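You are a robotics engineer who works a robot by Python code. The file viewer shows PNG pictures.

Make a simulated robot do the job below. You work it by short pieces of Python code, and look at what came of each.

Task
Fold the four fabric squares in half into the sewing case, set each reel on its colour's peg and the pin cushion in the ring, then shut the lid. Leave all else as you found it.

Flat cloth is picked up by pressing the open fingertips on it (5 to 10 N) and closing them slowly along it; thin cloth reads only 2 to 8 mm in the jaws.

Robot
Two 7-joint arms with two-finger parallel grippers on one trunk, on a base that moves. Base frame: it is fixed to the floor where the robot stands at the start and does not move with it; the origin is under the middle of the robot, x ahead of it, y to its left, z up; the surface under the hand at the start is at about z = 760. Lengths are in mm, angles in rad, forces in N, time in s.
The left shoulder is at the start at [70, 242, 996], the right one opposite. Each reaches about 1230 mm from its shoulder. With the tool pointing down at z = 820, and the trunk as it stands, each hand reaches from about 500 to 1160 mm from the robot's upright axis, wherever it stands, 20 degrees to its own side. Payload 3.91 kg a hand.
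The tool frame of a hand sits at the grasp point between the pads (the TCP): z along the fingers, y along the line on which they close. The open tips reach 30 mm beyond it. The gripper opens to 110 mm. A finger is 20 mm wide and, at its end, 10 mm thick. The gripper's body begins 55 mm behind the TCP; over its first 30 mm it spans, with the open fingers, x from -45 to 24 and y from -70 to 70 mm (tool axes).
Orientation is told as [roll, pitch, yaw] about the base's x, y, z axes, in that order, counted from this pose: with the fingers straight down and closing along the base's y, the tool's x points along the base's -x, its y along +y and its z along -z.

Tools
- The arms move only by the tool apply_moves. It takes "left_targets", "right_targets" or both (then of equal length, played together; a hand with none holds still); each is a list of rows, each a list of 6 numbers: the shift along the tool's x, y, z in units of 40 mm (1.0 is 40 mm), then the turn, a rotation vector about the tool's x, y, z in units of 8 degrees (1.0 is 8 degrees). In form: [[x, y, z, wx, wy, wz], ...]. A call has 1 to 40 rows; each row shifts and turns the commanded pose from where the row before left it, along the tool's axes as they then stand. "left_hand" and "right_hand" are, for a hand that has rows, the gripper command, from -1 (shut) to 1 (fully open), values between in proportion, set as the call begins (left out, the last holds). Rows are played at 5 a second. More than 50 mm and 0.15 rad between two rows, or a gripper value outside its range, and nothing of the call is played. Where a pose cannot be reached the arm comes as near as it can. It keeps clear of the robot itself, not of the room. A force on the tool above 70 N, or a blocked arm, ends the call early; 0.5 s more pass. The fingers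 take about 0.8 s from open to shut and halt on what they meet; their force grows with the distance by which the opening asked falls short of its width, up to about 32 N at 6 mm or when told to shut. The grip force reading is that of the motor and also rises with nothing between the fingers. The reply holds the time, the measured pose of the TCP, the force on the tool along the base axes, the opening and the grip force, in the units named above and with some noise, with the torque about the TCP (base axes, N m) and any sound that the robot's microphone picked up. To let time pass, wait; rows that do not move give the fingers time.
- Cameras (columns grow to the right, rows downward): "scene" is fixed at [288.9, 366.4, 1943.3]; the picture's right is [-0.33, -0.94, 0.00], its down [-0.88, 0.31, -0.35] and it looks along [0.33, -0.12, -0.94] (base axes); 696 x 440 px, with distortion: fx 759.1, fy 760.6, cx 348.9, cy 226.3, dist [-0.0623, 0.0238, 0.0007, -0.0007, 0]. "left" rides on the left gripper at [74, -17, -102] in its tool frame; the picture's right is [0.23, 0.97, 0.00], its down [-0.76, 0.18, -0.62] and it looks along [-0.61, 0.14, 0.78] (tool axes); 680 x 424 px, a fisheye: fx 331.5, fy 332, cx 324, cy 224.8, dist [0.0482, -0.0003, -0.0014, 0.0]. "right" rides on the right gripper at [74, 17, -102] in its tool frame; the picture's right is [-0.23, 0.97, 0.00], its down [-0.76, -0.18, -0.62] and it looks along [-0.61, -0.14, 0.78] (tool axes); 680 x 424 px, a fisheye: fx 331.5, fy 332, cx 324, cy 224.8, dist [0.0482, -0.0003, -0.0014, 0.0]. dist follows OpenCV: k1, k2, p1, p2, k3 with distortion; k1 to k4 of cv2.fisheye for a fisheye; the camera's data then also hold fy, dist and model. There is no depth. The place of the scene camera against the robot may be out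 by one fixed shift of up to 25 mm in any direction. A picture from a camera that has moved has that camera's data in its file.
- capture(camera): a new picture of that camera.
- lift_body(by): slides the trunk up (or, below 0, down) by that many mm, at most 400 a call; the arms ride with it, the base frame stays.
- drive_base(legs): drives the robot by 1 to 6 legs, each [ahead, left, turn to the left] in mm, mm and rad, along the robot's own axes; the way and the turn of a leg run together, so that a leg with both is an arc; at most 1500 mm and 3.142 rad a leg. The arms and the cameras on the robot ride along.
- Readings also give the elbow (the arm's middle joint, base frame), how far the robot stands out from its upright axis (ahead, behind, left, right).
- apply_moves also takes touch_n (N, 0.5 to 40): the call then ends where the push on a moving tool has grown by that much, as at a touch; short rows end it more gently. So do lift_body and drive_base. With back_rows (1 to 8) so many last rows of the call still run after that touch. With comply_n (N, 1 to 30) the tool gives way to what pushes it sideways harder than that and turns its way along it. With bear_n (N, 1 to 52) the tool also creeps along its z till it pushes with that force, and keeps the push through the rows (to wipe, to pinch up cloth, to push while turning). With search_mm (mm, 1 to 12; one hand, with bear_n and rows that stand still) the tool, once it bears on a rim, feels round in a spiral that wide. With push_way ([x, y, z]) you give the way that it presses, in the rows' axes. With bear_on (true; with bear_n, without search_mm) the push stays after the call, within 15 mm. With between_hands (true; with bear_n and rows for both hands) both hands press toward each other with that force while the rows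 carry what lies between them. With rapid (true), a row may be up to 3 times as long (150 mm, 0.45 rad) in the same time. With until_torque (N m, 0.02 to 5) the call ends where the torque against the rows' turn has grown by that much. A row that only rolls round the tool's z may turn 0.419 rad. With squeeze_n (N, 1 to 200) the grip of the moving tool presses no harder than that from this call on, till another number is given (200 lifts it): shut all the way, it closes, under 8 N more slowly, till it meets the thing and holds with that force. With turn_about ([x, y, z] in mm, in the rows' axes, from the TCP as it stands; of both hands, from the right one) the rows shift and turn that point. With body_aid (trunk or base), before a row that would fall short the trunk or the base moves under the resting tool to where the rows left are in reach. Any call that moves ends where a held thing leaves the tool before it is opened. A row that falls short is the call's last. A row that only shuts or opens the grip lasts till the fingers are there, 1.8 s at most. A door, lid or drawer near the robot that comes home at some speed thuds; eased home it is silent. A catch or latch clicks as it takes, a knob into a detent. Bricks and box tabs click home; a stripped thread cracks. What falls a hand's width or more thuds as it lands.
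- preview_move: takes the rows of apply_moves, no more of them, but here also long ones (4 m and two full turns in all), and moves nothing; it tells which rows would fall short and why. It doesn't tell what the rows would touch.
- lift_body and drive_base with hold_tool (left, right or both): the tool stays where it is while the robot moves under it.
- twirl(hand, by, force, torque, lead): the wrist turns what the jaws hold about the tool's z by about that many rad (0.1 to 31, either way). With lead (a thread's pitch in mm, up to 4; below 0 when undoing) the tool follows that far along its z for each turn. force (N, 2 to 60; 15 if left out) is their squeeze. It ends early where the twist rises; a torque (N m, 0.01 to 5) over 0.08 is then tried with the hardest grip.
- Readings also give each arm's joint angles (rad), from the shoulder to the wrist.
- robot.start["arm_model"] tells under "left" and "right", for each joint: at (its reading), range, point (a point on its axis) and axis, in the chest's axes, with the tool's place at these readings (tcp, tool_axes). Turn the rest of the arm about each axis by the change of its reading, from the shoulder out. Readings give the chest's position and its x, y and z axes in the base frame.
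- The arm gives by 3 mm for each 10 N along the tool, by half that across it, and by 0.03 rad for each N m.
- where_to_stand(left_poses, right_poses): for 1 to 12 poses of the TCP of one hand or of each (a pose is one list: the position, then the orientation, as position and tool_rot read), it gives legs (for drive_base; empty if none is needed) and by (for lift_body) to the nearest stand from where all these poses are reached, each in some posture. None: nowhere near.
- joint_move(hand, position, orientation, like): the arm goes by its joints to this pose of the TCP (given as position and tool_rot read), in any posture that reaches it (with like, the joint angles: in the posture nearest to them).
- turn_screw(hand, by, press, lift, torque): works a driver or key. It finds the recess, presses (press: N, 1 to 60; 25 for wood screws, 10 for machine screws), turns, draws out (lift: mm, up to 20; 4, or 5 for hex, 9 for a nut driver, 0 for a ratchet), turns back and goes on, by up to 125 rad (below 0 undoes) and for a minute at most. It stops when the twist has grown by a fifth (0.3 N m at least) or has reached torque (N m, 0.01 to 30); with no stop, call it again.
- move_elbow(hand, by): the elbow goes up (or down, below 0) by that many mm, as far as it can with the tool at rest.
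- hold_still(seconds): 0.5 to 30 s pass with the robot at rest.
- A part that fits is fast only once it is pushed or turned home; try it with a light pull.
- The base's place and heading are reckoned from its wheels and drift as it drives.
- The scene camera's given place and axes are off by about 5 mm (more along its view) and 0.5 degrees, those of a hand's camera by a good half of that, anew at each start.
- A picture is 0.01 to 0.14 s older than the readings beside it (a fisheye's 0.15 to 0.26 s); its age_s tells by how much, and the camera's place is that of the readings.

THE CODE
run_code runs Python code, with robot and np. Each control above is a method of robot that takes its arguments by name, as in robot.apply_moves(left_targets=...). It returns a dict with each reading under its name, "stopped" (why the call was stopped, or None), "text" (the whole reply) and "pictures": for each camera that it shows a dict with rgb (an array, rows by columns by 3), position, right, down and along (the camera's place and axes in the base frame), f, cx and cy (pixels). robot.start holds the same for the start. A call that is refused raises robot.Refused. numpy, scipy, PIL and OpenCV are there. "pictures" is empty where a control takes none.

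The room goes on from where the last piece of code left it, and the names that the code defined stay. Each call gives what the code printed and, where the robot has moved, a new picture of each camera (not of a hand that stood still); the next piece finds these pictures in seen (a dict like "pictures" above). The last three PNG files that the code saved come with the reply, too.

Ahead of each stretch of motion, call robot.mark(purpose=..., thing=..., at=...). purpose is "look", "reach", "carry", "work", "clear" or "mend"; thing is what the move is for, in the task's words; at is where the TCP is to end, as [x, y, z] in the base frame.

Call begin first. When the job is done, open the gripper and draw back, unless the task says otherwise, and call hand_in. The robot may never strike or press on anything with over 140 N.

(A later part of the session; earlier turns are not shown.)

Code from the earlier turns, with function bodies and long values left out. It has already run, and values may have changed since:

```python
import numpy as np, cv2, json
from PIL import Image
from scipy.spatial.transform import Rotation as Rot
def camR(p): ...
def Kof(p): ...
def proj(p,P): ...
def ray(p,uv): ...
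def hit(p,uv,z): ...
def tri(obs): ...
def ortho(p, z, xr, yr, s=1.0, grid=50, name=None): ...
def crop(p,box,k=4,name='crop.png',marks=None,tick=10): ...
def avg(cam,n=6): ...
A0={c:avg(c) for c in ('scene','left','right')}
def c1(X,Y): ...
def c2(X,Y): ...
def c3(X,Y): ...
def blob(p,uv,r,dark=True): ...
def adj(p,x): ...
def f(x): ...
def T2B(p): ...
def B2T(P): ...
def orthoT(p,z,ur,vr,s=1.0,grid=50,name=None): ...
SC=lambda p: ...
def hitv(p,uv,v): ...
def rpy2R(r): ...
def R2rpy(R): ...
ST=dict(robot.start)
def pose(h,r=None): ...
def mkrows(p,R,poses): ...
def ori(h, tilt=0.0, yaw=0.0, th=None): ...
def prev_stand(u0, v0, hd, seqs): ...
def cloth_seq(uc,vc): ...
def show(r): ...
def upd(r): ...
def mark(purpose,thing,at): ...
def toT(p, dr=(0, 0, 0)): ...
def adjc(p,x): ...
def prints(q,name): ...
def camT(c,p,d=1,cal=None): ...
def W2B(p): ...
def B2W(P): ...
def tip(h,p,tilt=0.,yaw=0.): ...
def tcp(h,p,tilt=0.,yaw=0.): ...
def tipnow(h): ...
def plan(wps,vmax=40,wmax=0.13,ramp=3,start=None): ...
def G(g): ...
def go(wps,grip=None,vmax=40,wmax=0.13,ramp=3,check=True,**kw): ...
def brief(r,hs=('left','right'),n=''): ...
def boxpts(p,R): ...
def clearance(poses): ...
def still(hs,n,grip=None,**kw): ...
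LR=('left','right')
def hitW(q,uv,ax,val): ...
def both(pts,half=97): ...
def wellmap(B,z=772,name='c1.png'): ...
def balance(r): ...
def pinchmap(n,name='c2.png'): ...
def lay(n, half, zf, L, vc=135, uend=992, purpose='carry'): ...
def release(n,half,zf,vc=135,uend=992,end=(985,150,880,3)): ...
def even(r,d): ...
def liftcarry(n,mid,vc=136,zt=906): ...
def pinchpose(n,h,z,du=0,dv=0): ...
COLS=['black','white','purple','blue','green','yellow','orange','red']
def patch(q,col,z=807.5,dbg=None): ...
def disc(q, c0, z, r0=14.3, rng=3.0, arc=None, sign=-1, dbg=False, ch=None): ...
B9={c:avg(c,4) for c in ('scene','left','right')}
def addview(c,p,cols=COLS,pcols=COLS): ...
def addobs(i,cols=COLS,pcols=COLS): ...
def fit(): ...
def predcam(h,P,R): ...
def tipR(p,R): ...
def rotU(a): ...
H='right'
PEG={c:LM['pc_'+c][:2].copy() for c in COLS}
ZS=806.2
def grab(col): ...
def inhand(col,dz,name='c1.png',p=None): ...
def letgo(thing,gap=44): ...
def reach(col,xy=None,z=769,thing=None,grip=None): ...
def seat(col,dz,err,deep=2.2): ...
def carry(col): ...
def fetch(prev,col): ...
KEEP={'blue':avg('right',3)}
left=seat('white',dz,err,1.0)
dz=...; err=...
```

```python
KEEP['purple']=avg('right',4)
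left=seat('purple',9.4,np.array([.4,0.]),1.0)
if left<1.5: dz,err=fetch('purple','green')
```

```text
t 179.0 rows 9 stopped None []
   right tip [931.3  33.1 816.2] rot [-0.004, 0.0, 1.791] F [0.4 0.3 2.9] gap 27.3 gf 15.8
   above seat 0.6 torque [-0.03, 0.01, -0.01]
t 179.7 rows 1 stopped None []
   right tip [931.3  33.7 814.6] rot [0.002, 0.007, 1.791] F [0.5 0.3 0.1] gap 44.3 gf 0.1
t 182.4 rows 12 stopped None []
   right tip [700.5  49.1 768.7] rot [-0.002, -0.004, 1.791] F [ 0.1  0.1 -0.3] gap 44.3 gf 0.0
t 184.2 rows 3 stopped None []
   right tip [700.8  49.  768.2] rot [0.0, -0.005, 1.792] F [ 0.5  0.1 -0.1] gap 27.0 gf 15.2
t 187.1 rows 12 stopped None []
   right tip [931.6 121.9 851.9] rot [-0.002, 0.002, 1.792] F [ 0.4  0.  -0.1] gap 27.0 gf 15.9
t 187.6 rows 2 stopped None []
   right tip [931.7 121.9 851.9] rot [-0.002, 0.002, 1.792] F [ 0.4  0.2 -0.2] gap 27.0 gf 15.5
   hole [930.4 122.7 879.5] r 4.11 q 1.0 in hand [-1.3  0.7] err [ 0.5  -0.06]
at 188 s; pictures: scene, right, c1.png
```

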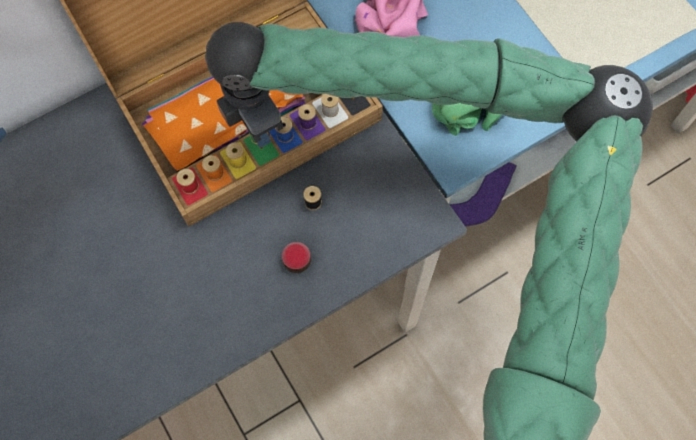

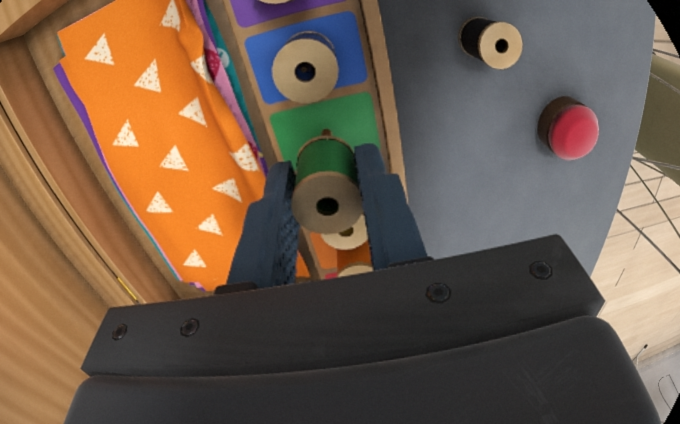

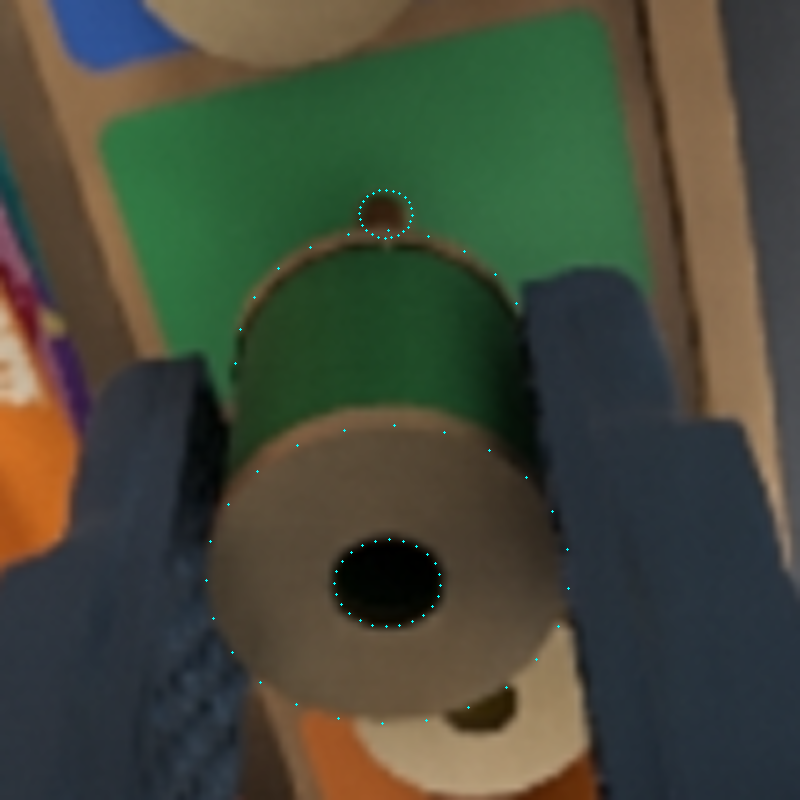

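```python
KEEP['green']=avg('right',4)
left=seat('green',dz,np.array([.2,-.4]),1.0)
if left<1.5: dz,err=fetch('green','black')
```

```text
t 189.7 rows 9 stopped None []
   right tip [930.9 122.6 814.1] rot [-0.002, 0.0, 1.792] F [0.3 0.3 0.7] gap 27.0 gf 16.0
   above seat -0.3 torque [-0.05, 0.09, 0.0]
t 190.5 rows 1 stopped None []
   right tip [931.  122.5 813.2] rot [0.0, 0.0, 1.792] F [0.6 0.1 0. ] gap 43.7 gf 0.0
t 192.7 rows 9 stopped None []
   right tip [820.   90.4 768.9] rot [0.0, 0.0, 1.792] F [0.1 0.1 0.1] gap 43.7 gf 0.0
t 194.3 rows 3 stopped None []
   right tip [820.1  90.4 769.3] rot [0.0, -0.002, 1.792] F [0.4 0.1 0. ] gap 27.0 gf 15.5
t 197.3 rows 10 stopped None []
   right tip [931.4 -53.4 853.5] rot [0.0, -0.002, 1.792] F [ 0.2  0.1 -0.1] gap 27.0 gf 15.5
t 197.8 rows 2 stopped None []
   right tip [931.4 -53.4 853.4] rot [0.0, -0.002, 1.792] F [ 0.2 -0.  -0.1] gap 27.0 gf 15.4
   hole [930.2 -52.  879.9] r 4.17 q 1.0 in hand [-1.2  1.4] err [-0.43  1.54]
at 198 s; pictures: scene, right, c1.png
```

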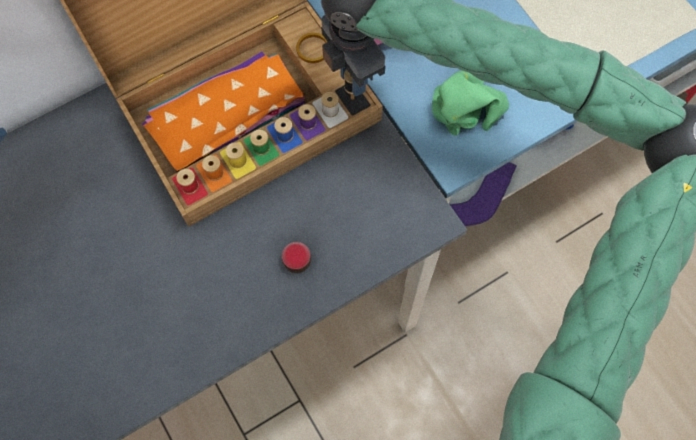

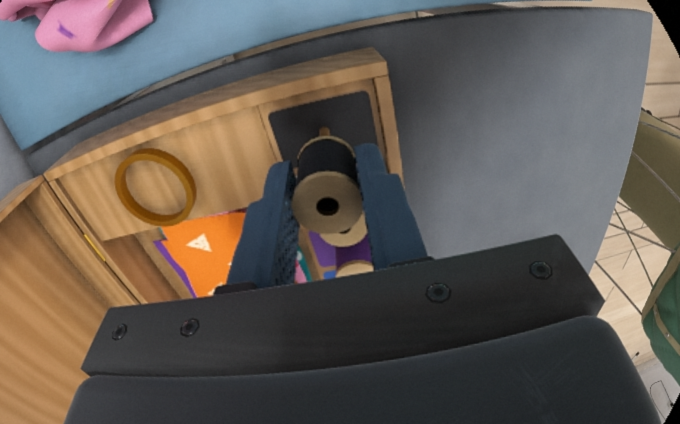

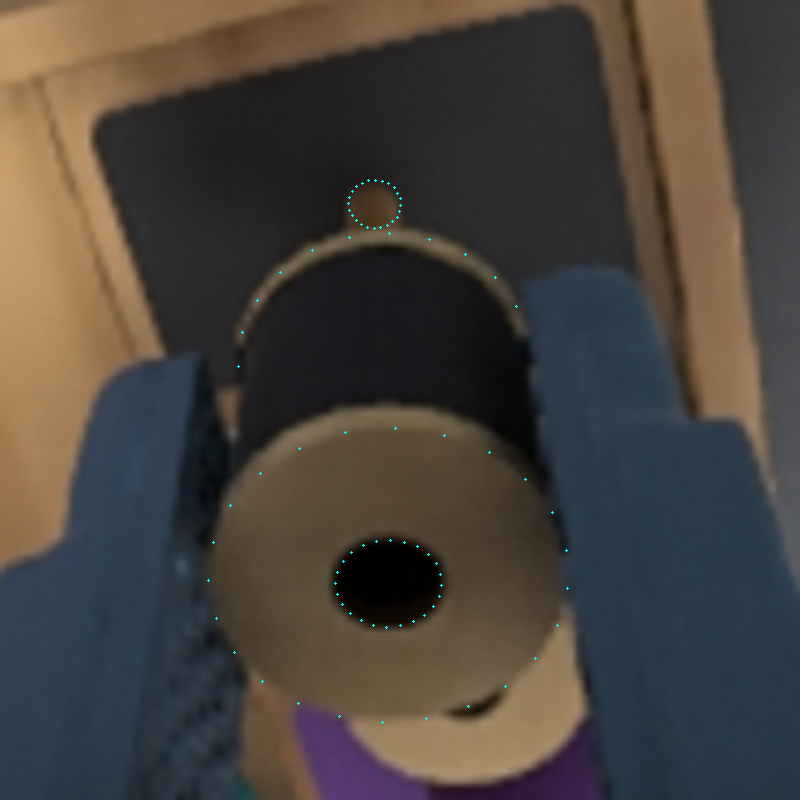

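```python
KEEP['black']=avg('right',4)
left=seat('black',dz,np.array([-.5,.7]),1.0)
SCN=avg('scene',4)
ims=[ortho(camT('right',KEEP[k]),815,(1005,1095),(-90,0),4,10) for k in('black','white','purple')]
ims2=[ortho(camT('scene',A0['scene']),815,(1005,1095),(-90,0),4,10),ortho(camT('left',avg('left',3)),815,(1005,1095),(-90,0),4,10),ortho(camT('right',B9['right']),815,(1005,1095),(-90,0),4,10)]
Image.fromarray(np.vstack([np.hstack(ims),np.hstack(ims2)])).save('c1.png')
vs=[('scene',SCN),('left',B9['left']),('right',KEEP['blue']),('right',KEEP['green']),('right',B9['right']),('right',KEEP['purple'])]
ims=[]
for c,p in vs:
    uv=proj(camT(c,p),[745,163,775])[0].astype(int); h=45 if c!='scene' else 30; k=4 if c!='scene' else 6
    ims.append(crop(p,(uv[0]-h,uv[1]-h,uv[0]+h,uv[1]+h),k,None))
Image.fromarray(np.vstack([np.hstack(ims[:3]),np.hstack(ims[3:])])).save('c2.png')
```

```text
t 200.0 rows 9 stopped None []
   right tip [932.3 -54.6 814.5] rot [0.0, -0.002, 1.792] F [ 0.2 -0.   0.2] gap 27.0 gf 15.7
   above seat -1.0 torque [-0.02, 0.02, -0.01]
at 200 s; pictures: scene, right, c1.png, c2.png
```

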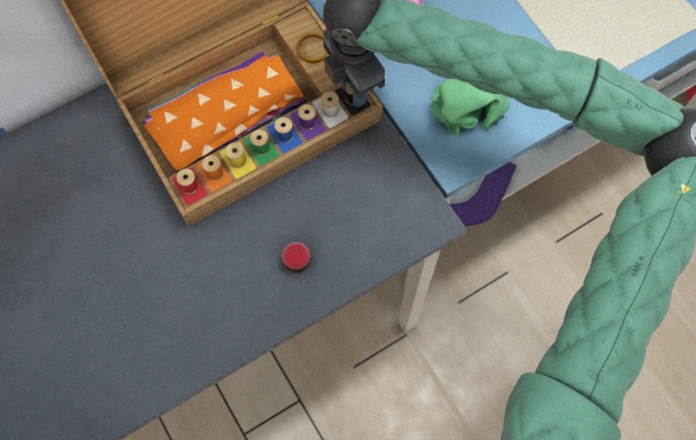

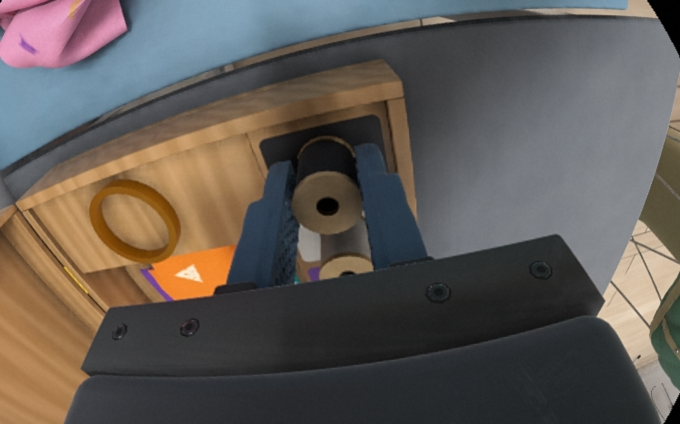

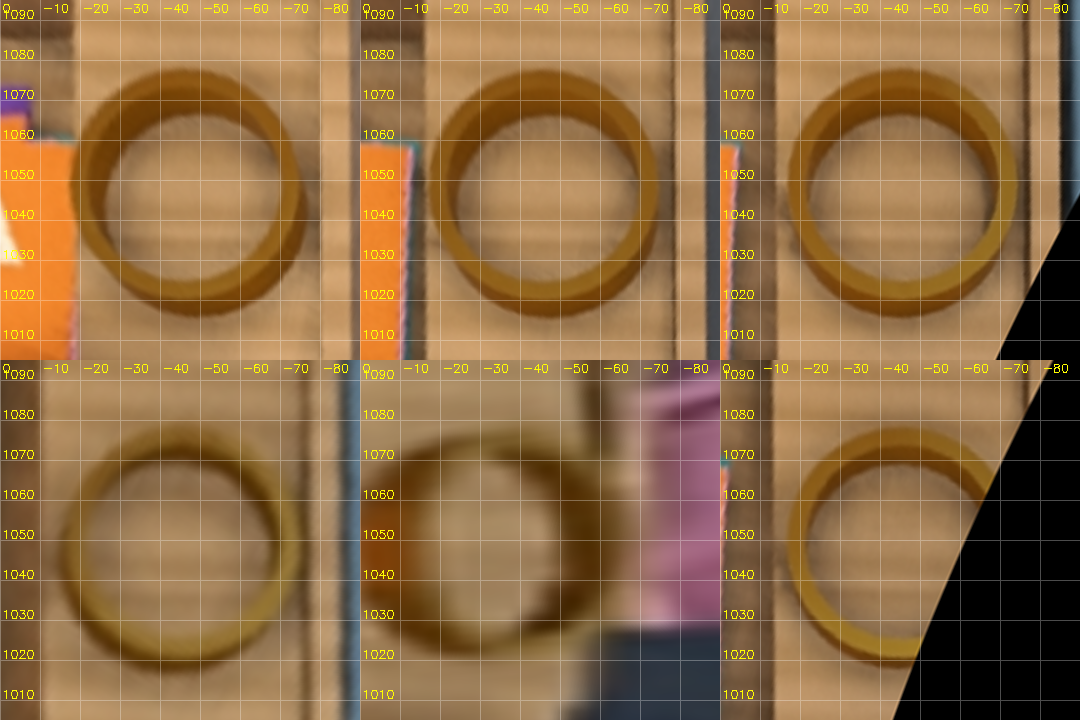

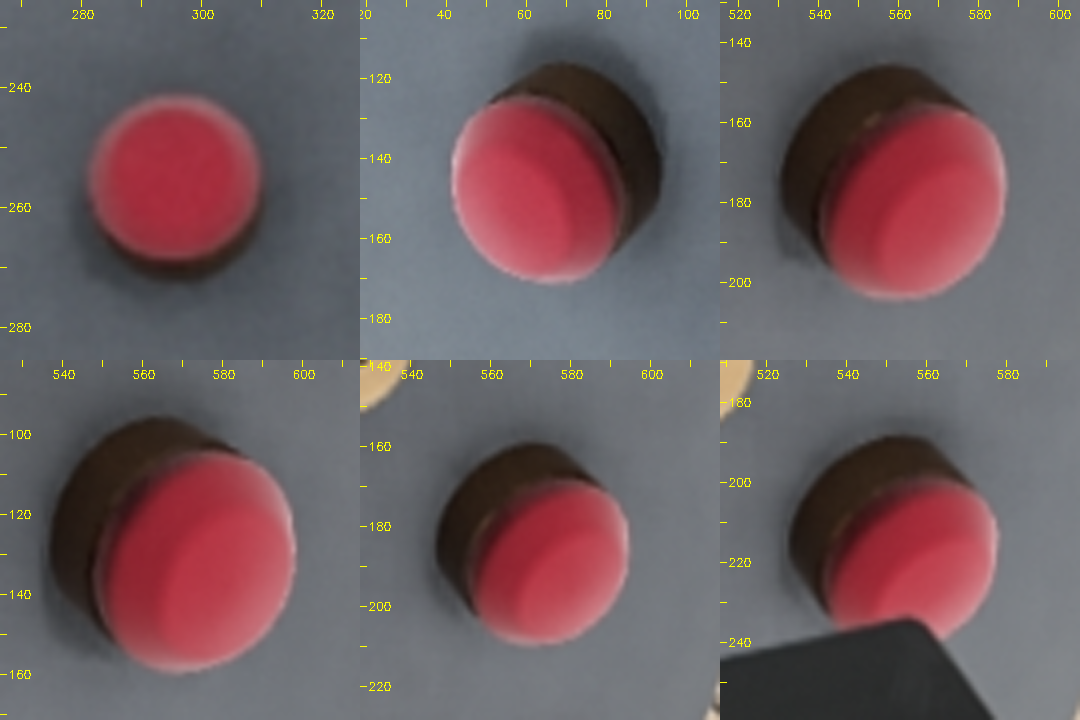

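```python
lg=lambda g: np.log(g[...,0]*.3+g[...,1]*.6+g[...,2]*.1+10)
cs=[]
for c,p in vs[1:]:
    q=camT(c,p); d=q['position'][:2]-[745,163]; a0=np.degrees(np.arctan2(d[1],d[0]))
    o=disc(q,[744,164],760,r0=22,rng=4,arc=a0+np.arange(-80,81,4),sign=1,ch=lambda g:np.log(g[...,2]+10)); print(c,o and (np.round(o[0],1),round(o[1],1),round(o[2],2)))
    if o: cs.append([*o[0][:2],o[1]])
cu=np.median(cs,0); print(cu)
an=np.radians(np.arange(0,360,10)); ims=[]
for c,p in vs:
    q=camT(c,p); uv=proj(q,[745,163,775])[0].astype(int); h=45 if c!='scene' else 30; k=4 if c!='scene' else 6
    im=crop(p,(uv[0]-h,uv[1]-h,uv[0]+h,uv[1]+h),k,None,tick=0)
    for z,rr,colr in[(760,cu[2],(0,255,255)),(776,cu[2],(255,255,0)),(792,14,(0,255,0))]:
        for a,b in proj(q,[[cu[0]+rr*np.cos(x),cu[1]+rr*np.sin(x),z] for x in an]): cv2.circle(im,(int((a-uv[0]+h+.5)*k),int((b-uv[1]+h+.5)*k)),1,colr,-1)
    ims.append(im)
Image.fromarray(np.vstack([np.hstack(ims[:3]),np.hstack(ims[3:])])).save('c2.png')
bl=lambda g: np.log(g[...,2]+10)
for k in('black','white','purple'):
    q=camT('right',KEEP[k]); d=q['position'][:2]-[1049,-46]; a0=np.degrees(np.arctan2(d[1],d[0]))
    for z in(814,816):
        print(k,z,[ (np.round(o[0][:2],1),round(o[1],1),round(o[2],2)) for o in (disc(q,[1049,-46],z,r0=28.7,rng=2,arc=a0+180+np.arange(-85,86,4),sign=1,ch=bl),disc(q,[1049,-46],z,r0=24.5,rng=2,arc=a0+np.arange(-80,81,4),sign=-1,ch=bl)) if o])
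```

```text
left (array([746. , 163.8, 760. ]), np.float64(22.7), 0.93)
right (array([744.8, 165.6, 760. ]), np.float64(22.8), 0.98)
right (array([745. , 165.4, 760. ]), np.float64(22.8), 0.95)
right (array([744.8, 165.9, 760. ]), np.float64(22.9), 0.85)
right (array([745.2, 166.1, 760. ]), np.float64(22.7), 0.85)
[745.01915851 165.62416004  22.76483187]
black 814 [(array([1049.6,  -45.7]), np.float64(28.7), 0.93), (array([1049.6,  -45.7]), np.float64(24.3), 0.93)]
black 816 [(array([1048.1,  -46.7]), np.float64(28.4), 0.95), (array([1048. ,  -46.6]), np.float64(24.0), 0.93)]
white 814 [(array([1049.7,  -45.5]), np.float64(28.6), 1.0), (array([1049.6,  -45.5]), np.float64(24.5), 0.88)]
white 816 [(array([1048.1,  -46. ]), np.float64(28.3), 0.98), (array([1048.2,  -45.8]), np.float64(24.3), 0.88)]
purple 814 [(array([1050. ,  -45.5]), np.float64(28.6), 0.93), (array([1049.9,  -45.5]), np.float64(24.5), 0.85)]
purple 816 [(array([1048.4,  -45.4]), np.float64(28.3), 0.93), (array([1048.2,  -45.4]), np.float64(24.1), 0.85)]
at 200 s; pictures: c2.png
```

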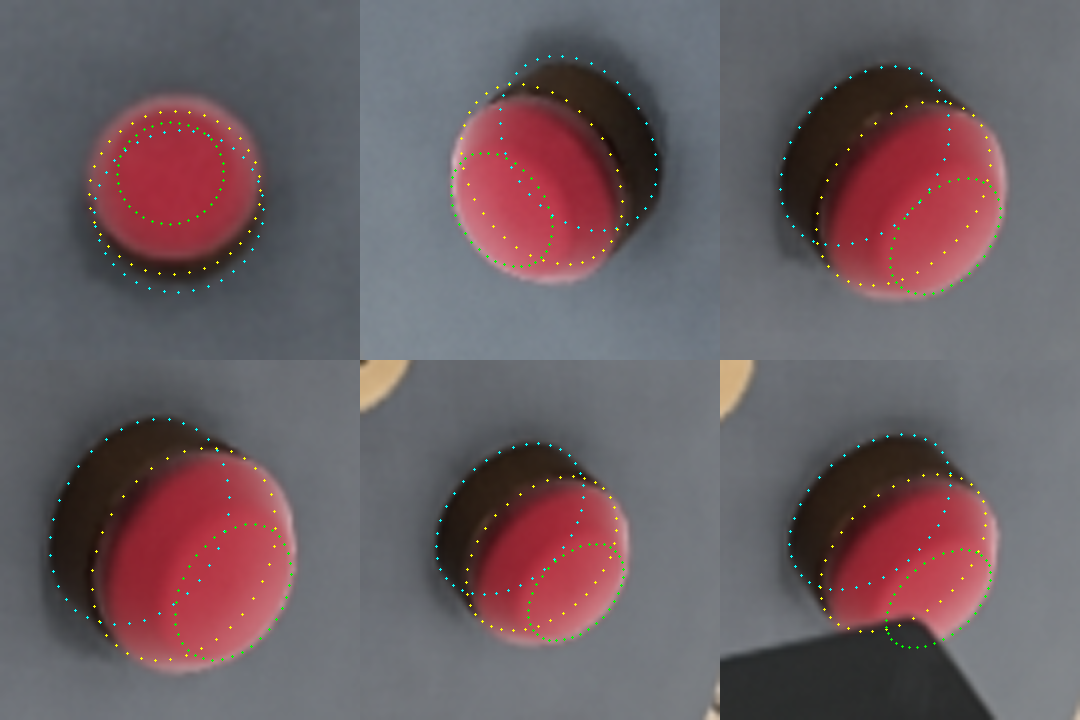

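```python
letgo('black reel'); reach(None,(745.6,165.2),769.5,'pin cushion',{H:64}); r=grab('cushion')
assert 39<r['right_finger_gap']<48
p=tipnow(H); dz=p[2]-760; RING=np.array([1049.7,-45.6]); u,v=RING+[.8,0]
w={H:[tip(H,(p[0],p[1],p[2]+30)),tip(H,(815,118,852+dz)),tip(H,(930,35,866+dz)),tip(H,(u-14,v+8,850+dz)),tip(H,(u,v,823+dz))]}
mark('carry','pin cushion',tip(H,(u,v,ZS+dz))[0])
go(w,vmax=36,ramp=3); still([H],2)
p=avg('right',4); q=camT('right',p); t=tipnow(H); zb=t[2]-dz
for rr in(0,):
    o=disc(q,t+[-1.3,.5,0],zb,r0=22.4,rng=3,arc=np.arange(220,321,3),sign=1,ch=lg); print(o)
an=np.radians(np.arange(0,360,6)); im=crop(p,(240,80,420,260),5,None,tick=0)
for c0,rr,colr in[([*RING,814],24.4,(0,255,255)),([*RING,814],28.6,(0,255,255)),([t[0]-1.3,t[1]+.5,zb],22.4,(255,255,0)),([t[0]-1.3,t[1]+.5,zb+16],22.4,(0,255,0))]:
    for a,b in proj(q,[[c0[0]+rr*np.cos(x),c0[1]+rr*np.sin(x),c0[2]] for x in an]): cv2.circle(im,(int((a-240+.5)*5),int((b-80+.5)*5)),1,colr,-1)
Image.fromarray(im).save('c1.png')
```

```text
t 200.9 rows 1 stopped None []
   right tip [931.4 -54.3 814.5] rot [0.002, -0.002, 1.792] F [0.5 0.3 0.3] gap 44.0 gf 0.1
t 204.1 rows 14 stopped None []
   right tip [747.2 165.5 767.9] rot [-0.005, 0.002, 1.792] F [0.3 0.  0.1] gap 64.2 gf 0.1
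t 206.0 rows 3 stopped None []
   right tip [747.2 165.3 768.2] rot [-0.002, 0.003, 1.792] F [0.7 0.4 1.5] gap 44.6 gf 18.6
t 209.9 rows 16 stopped None []
   right tip [1049.9  -47.3  831.2] rot [-0.002, 0.005, 1.792] F [0.6 0.2 0. ] gap 44.6 gf 19.3
t 210.4 rows 2 stopped None []
   right tip [1049.9  -47.3  831.2] rot [-0.002, 0.005, 1.792] F [0.5 0.3 0. ] gap 44.6 gf 19.3
None
at 210 s; pictures: scene, right, c1.png
```

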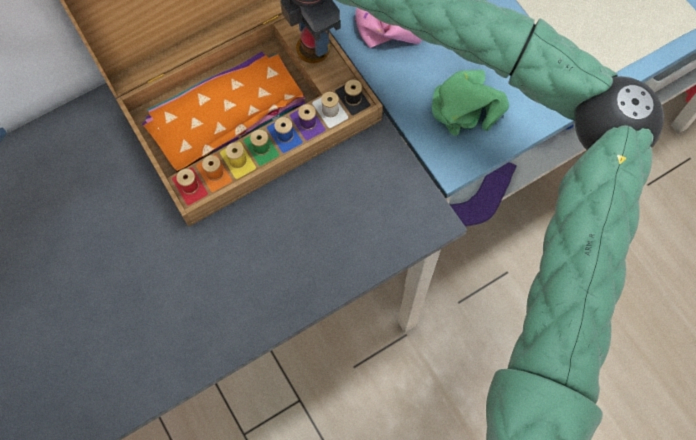

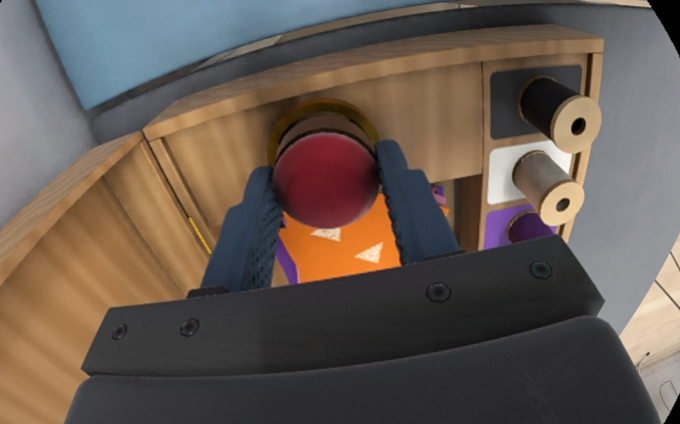

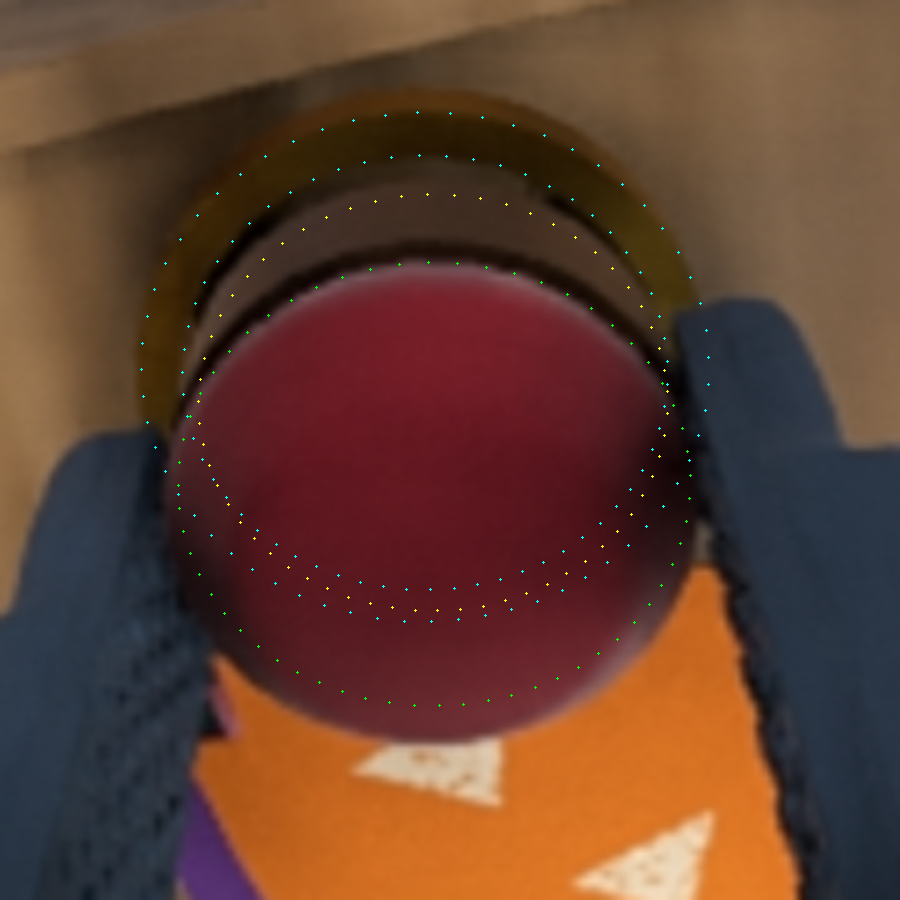

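```python
t=tipnow(H); P,R=pose(H); u,v=t[0]+1.0,t[1]+2.2
rows=mkrows(P,R,[(W2B((u,v,z))-30*R[:,2],R) for z in np.linspace(t[2]-2,ZS+dz-1.0,6)])
mark('carry','pin cushion',W2B((u,v,ZS+dz+30)))
r=upd(robot.apply_moves(right_targets=rows,touch_n=4)); brief(r,[H],len(rows)); print(tipnow(H)[2]-ZS-dz)
LID=avg('left',6); crop(LID,(240,0,440,260),4,'c1.png'); crop(LID,(300,210,350,250),16,'c2.png',tick=5);
```

```text
t 212.0 rows 6 stopped None []
   right tip [1051.1  -45.4  814.1] rot [-0.002, 0.005, 1.792] F [0.4 0.2 0.1] gap 44.6 gf 18.7
-0.2997600011600525
at 212 s; pictures: scene, right, c1.png, c2.png
```

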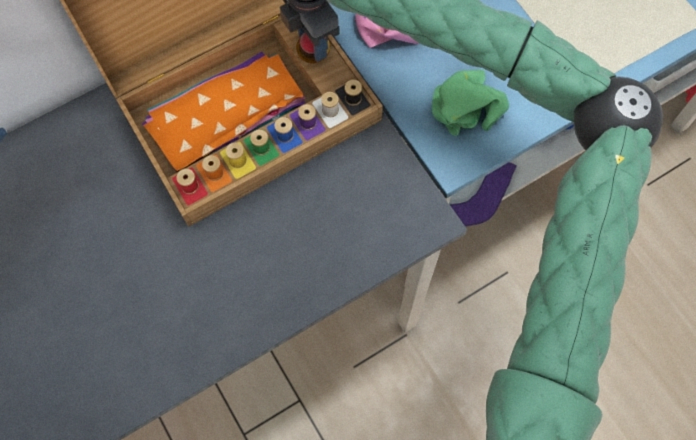

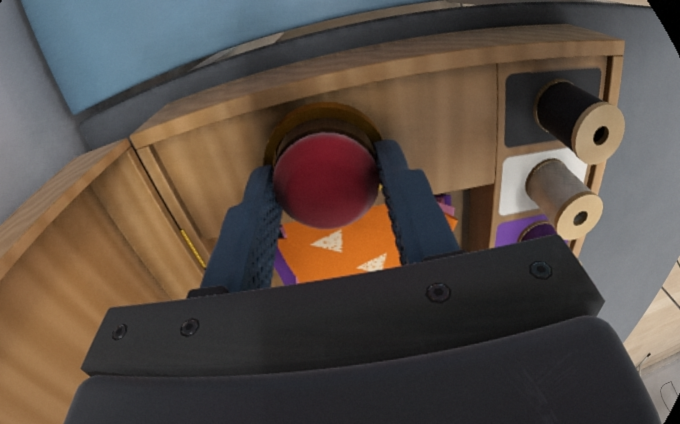

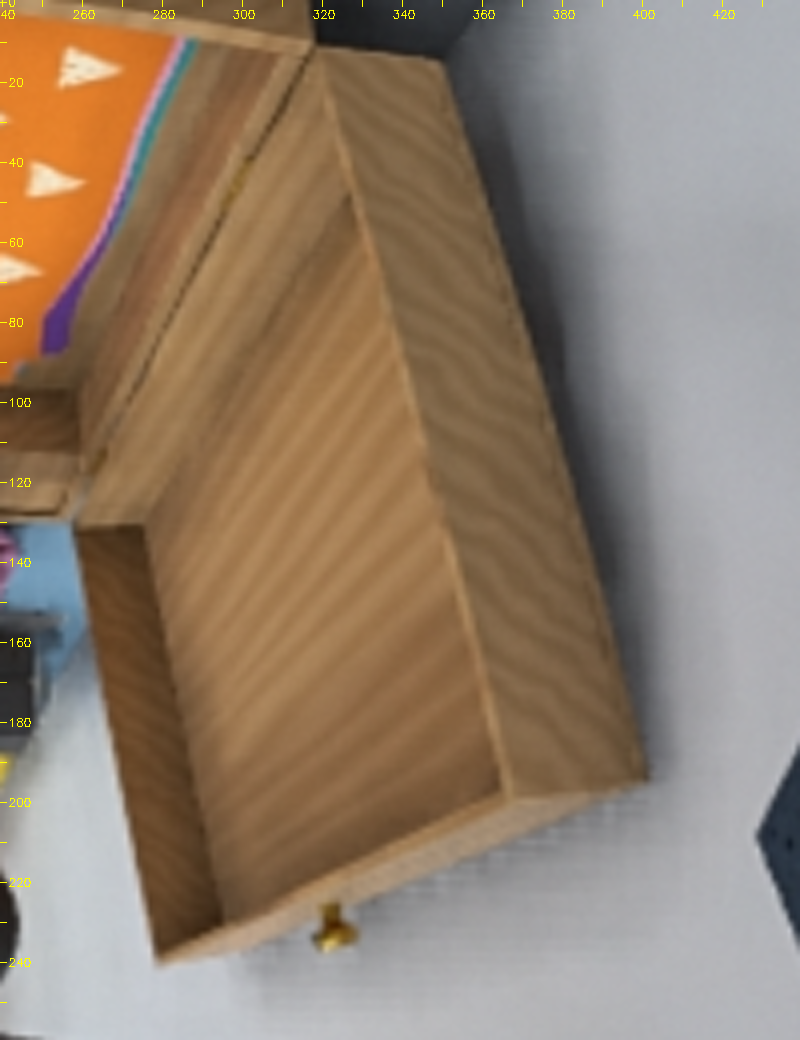

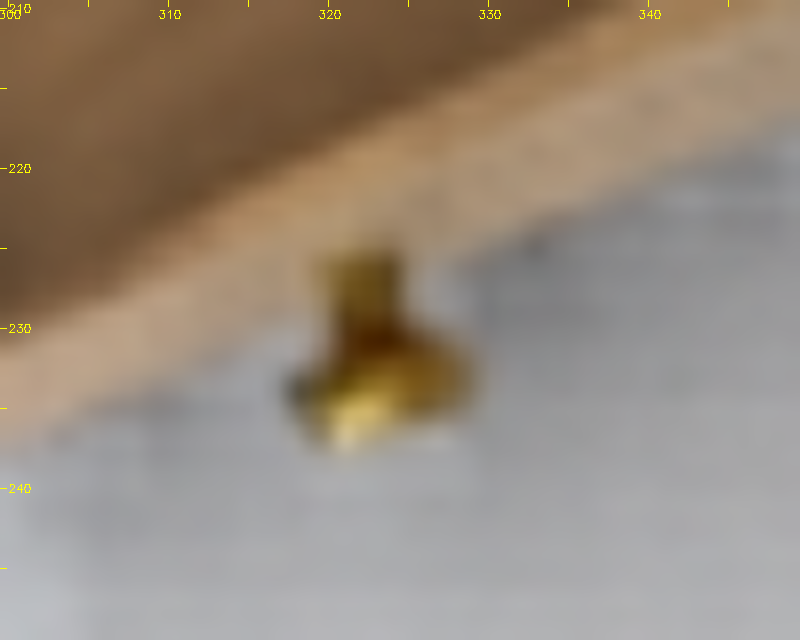

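```python
q=camT('left',LID); print(np.round(q['position']))
for nm,uv,v in[('hingeL',(319,10.8),288.5),('backtopL',(350.3,15),288.5),('rimFL',(367.5,199),288.5),('topFL',(401.8,194.3),288.5),('rimFR',(279,241),-87.5),('hingeR',(258.3,130.8),-87.5),('knobbase',(322.2,225.6),100.6),('knobhead',(323.2,233.6),100.6),('headL',(317.5,234),100.6),('headR',(329,233),100.6),('stemL',(320,228),100.6),('stemR',(324.6,228),100.6),('headtop',(323.4,236.8),100.6),('headbot',(323,230.4),100.6)]:
    print(nm,np.round(hitW(q,uv,1,v),1))
sc=camT('scene',A0['scene'])
for nm,uv in[('FL',c1(333,855)),('FR',c1(1130,422)),('BL',c1(68,396)),('h1',c1(223,313)),('h2',c1(682,79))]: print(nm,np.round(hit(sc,uv,808)[0],1))
qb=camT('right',KEEP['black'])
print(tri([(q,(258.3,130.8)),(qb,(43,176))]))
print(ST['left_joint angles'],ST['left_elbow'],ST['right_joint angles'],ST['right_elbow'],ST['chest position'])
```

```text
[ 991.  582. 1125.]
hingeL [1140.6  288.5  808.7]
backtopL [1185.8  288.5  803.6]
rimFL [1169.3  288.5 1056.2]
topFL [1214.9  288.5 1051.1]
rimFR [1172.4  -87.5 1055.5]
hingeR [1143.8  -87.5  808.2]
knobbase [1194.2  100.6 1054.7]
knobhead [1194.5  100.6 1067.6]
headL [1184.7  100.6 1067.7]
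headR [1204.6  100.6 1067.2]
stemL [1190.   100.6 1058.4]
stemR [1197.9  100.6 1058.8]
headtop [1194.2  100.6 1072.7]
headbot [1194.7  100.6 1062.5]
FL [892.3 285.5 808. ]
FR [892.3 -88.2 808. ]
BL [1138.3  287.8  808. ]
h1 [1140.1  213.7  808. ]
h2 [1141.2  -11.8  808. ]
(array([1142.5564332 ,  -83.7414376 ,  809.39489032]), array([0.7, 0.7]))
[1.644, 0.71, -1.185, 1.7, 1.721, -1.222, -0.428] [472.0, 1081.0, 1038.0] [1.611, 0.981, -1.532, 1.562, 1.58, -1.637, -0.984] [655.0, -150.0, 1007.0] [123.0, 415.0, 991.7]
at 212 s; pictures: none, as the robot has not moved
```

```python
KN=np.array([1194.7,100.6,1067.6]); HG=np.array([1141.,100.6,808.3])
def kpose(K,tilt,back=0.,d=7.):
    R=ori('right',tilt,-90); return (W2B(K)+(d-back-30)*R[:,2],R)
def knob_at(a,K=None,Hh=None,dr=0.):   # a: angle closed so far, degrees
    K=KN if K is None else K; Hh=HG if Hh is None else Hh
    r=K-Hh; r=r*(1+dr/np.linalg.norm(r)); return Hh+Rot.from_euler('y',-a,degrees=True).apply(r)
tl=lambda a: 30+28*a/96.6
t=tipnow(H)
w={H:[tip(H,(t[0],t[1],858)),tip(H,(1045,-10,965),12,-40),tip(H,(1100,75,1072),26,-82),kpose(KN,30,24)]}
seq=w[H]+[kpose(knob_at(a),tl(a)) for a in np.linspace(0,96.6,14)]
pv=robot.preview_move(right_targets=mkrows(*pose(H),seq))['text']; print(pv, np.round(knob_at(96.6),1))
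assert 'every row is in reach' in pv
letgo('pin cushion',58)
mark('reach','lid',kpose(KN,30)[0])
go(w,vmax=36,ramp=3.5); still([H],2,{H:44})
C1={c:avg(c,4) for c in ('scene','left','right')}
a=crop(C1['left'],(270,190,380,290),6,None,marks=proj(camT('left',C1['left']),[KN])); b=crop(C1['right'],(270,110,380,210),6,None,marks=proj(camT('right',C1['right']),[KN]))
Image.fromarray(np.hstack([a,b])).save('c1.png')
crop(C1['left'],(100,0,330,150),5,'c2.png');
```

```text
every row is in reach [877.2 100.6 831.8]
t 212.5 rows 1 stopped None []
   right tip [1051.1  -45.2  814.1] rot [-0.002, 0.003, 1.792] F [ 0.3  0.1 -0.1] gap 57.7 gf 0.0
t 217.1 rows 20 stopped None []
   right tip [1187.   100.5 1082.5] rot [-0.002, -0.52, 0.218] F [-0.5  0.6 -0.8] gap 57.7 gf 0.0
t 218.0 rows 2 stopped None []
   right tip [1186.4  100.2 1082.5] rot [0.0, -0.518, 0.218] F [-0.4  0.5 -0.9] gap 43.7 gf 0.0
at 218 s; pictures: scene, right, c1.png, c2.png
```

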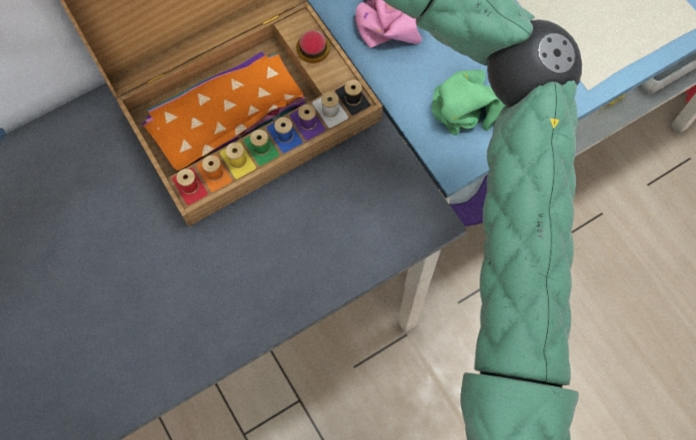

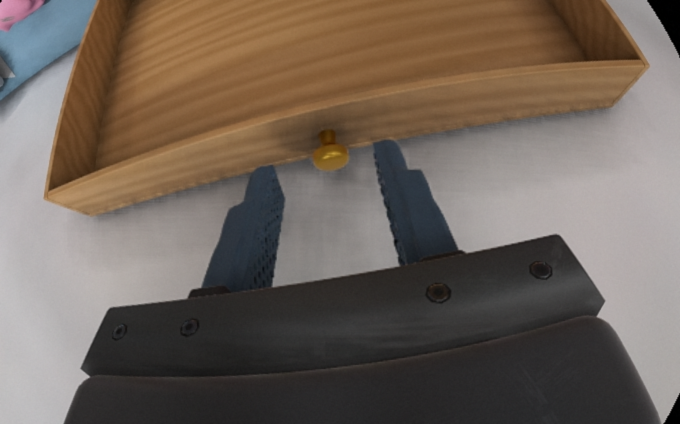

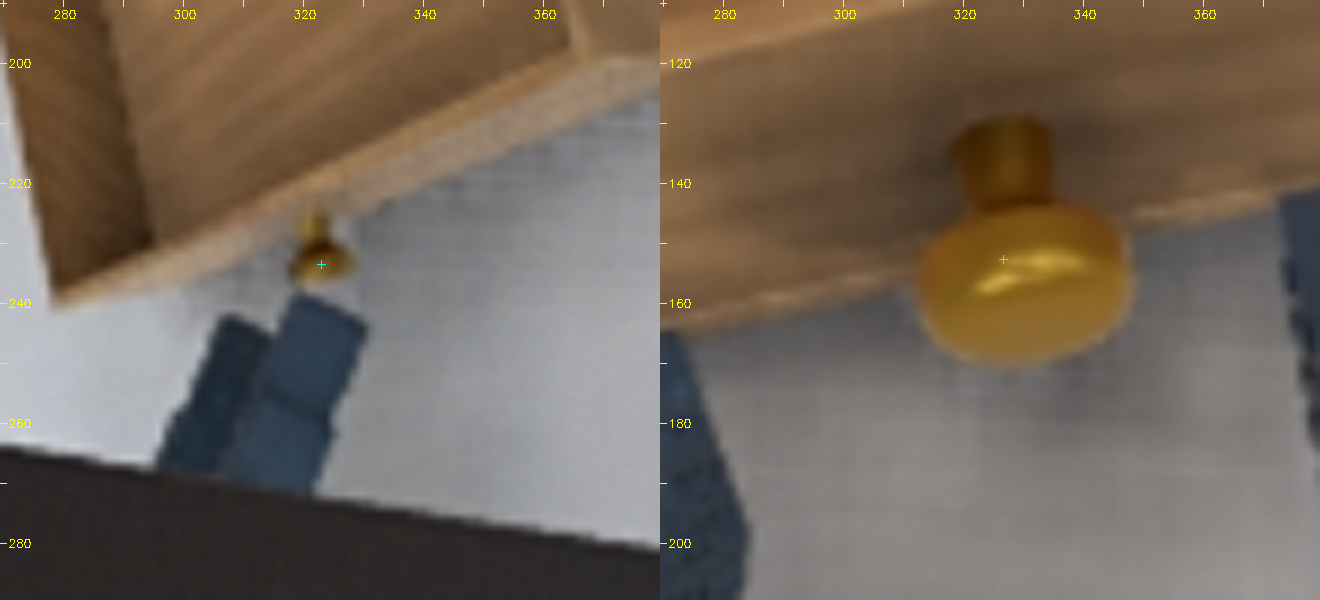

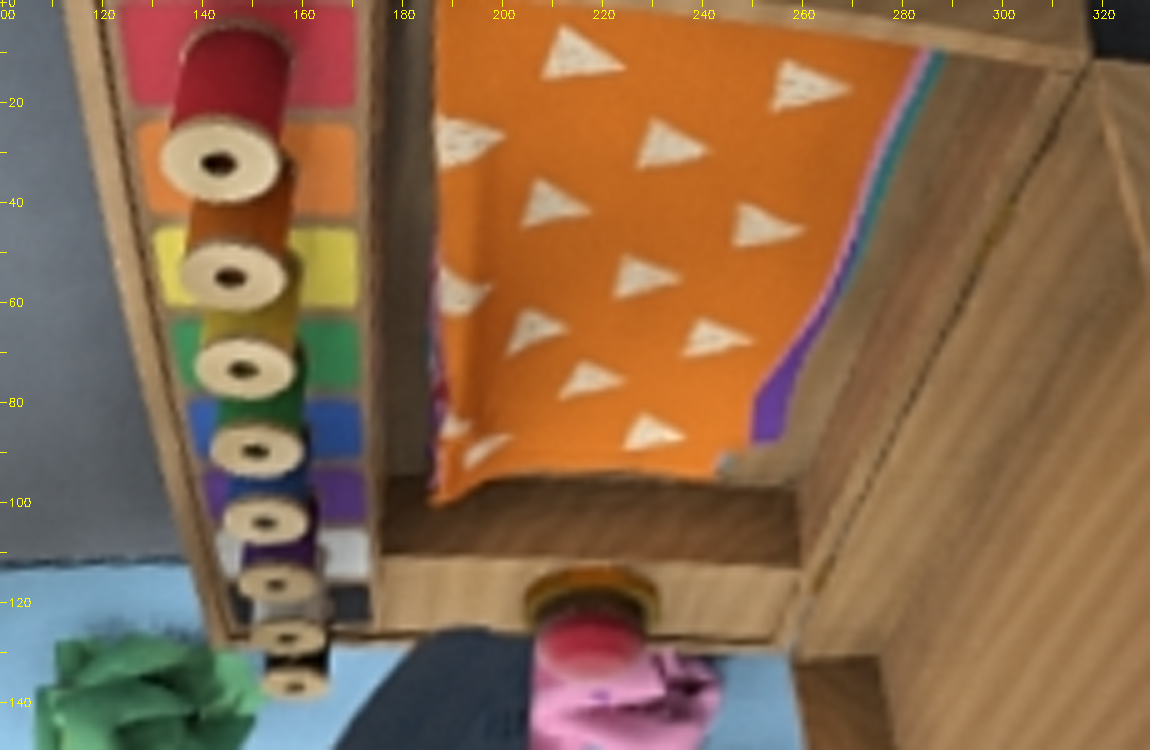

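```python
ql,qr,qs=[camT(c,C1[c]) for c in('left','right','scene')]
print('knob',tri([(ql,(323.2,233.6)),(qr,(330.3,157))]))
print('width',np.linalg.norm(ray(qr,(312.5,158))[0]-ray(qr,(348,155))[0])*np.linalg.norm(qr['position']-KN))
P,R=pose(H); fc=[B2W(P+R@np.array([x,y,30.])) for y in(22,32,-22) for x in(10,-10)]
print(np.round(proj(ql,fc),1).tolist())
for col,(X,Y) in zip(COLS[::-1],[(219,162),(231,277),(243,370),(255,451),(265,523),(277,584),(287,638),(295,686)]):
    o=disc(qs,[*PEG[col],842],842); Xh,res=tri([(ql,(100+X/5-.5,Y/5-.5)),(qs,proj(qs,o[0])[0])]); print(col,np.round(Xh-[*PEG[col],0],1),res)
crop(C1['scene'],(130,10,390,210),5,'c1.png');
```

```text
knob (array([1195.12919988,  101.75098547, 1068.82546545]), array([1.2, 1.2]))
width 17.787077551508983
[[318.9, 238.7], [330.1, 244.5], [321.4, 237.8], [332.8, 243.7], [308.9, 242.1], [319.4, 247.4]]
red [  0.1  -0.3 840.9] [0. 0.]
orange [ -0.2  -1.5 841. ] [0.2 0.2]
yellow [ -0.   -0.3 841.5] [0.6 0.6]
green [ -0.4  -0.2 840.8] [0.3 0.3]
blue [ -1.1  -0.5 840.8] [0. 0.]
purple [ -0.6  -0.7 840.4] [0.2 0.2]
white [ -0.1  -0.8 840.6] [0.8 0.8]
black [ -0.9  -0.7 840.3] [0.3 0.3]
at 218 s; pictures: c1.png
```

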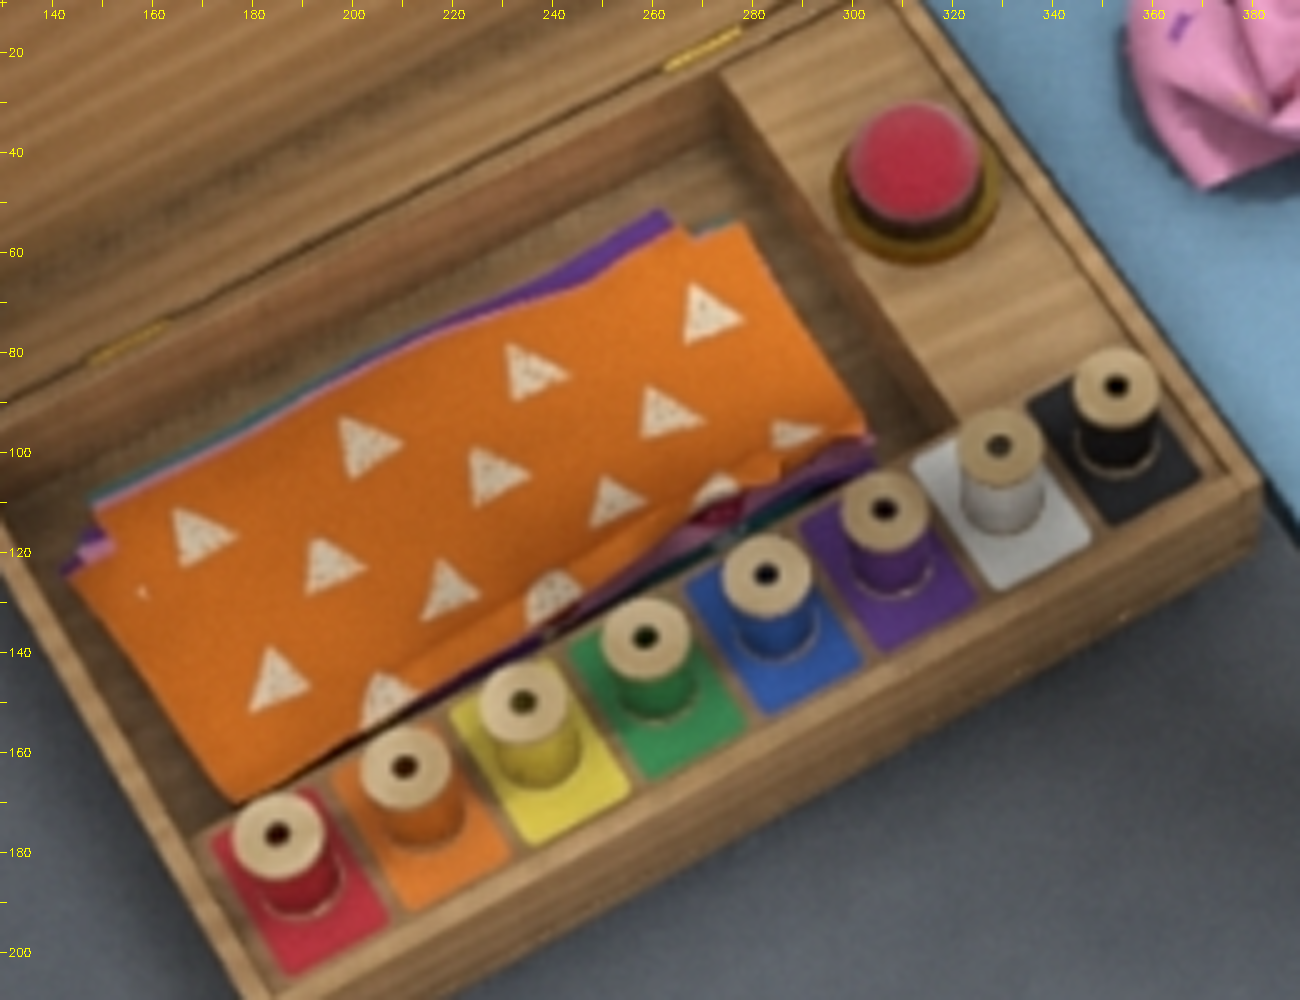

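```python
KN=np.array([1194.8,100.5,1068.2])
mark('reach','lid',kpose(KN,30)[0])
go({H:[kpose(KN,30)]},vmax=12,ramp=1.5)
r=still([H],3,{H:0},squeeze_n=20); F0=B2T(r['right_force'])
C2={c:avg(c,3) for c in LR}
a=crop(C2['left'],(270,190,380,290),6,None); b=crop(C2['right'],(270,120,380,220),6,None)
Image.fromarray(np.hstack([a,b])).save('c1.png')
```

```text
t 219.2 rows 4 stopped None []
   right tip [1198.6  100.6 1061.5] rot [0.004, -0.529, 0.216] F [-0.6  0.6 -0.9] gap 43.7 gf 0.0
t 221.2 rows 3 stopped None []
   right tip [1199.4  101.9 1062.2] rot [0.004, -0.527, 0.216] F [1.  2.5 1.5] gap 17.4 gf 18.5
at 221 s; pictures: scene, right, c1.png
```

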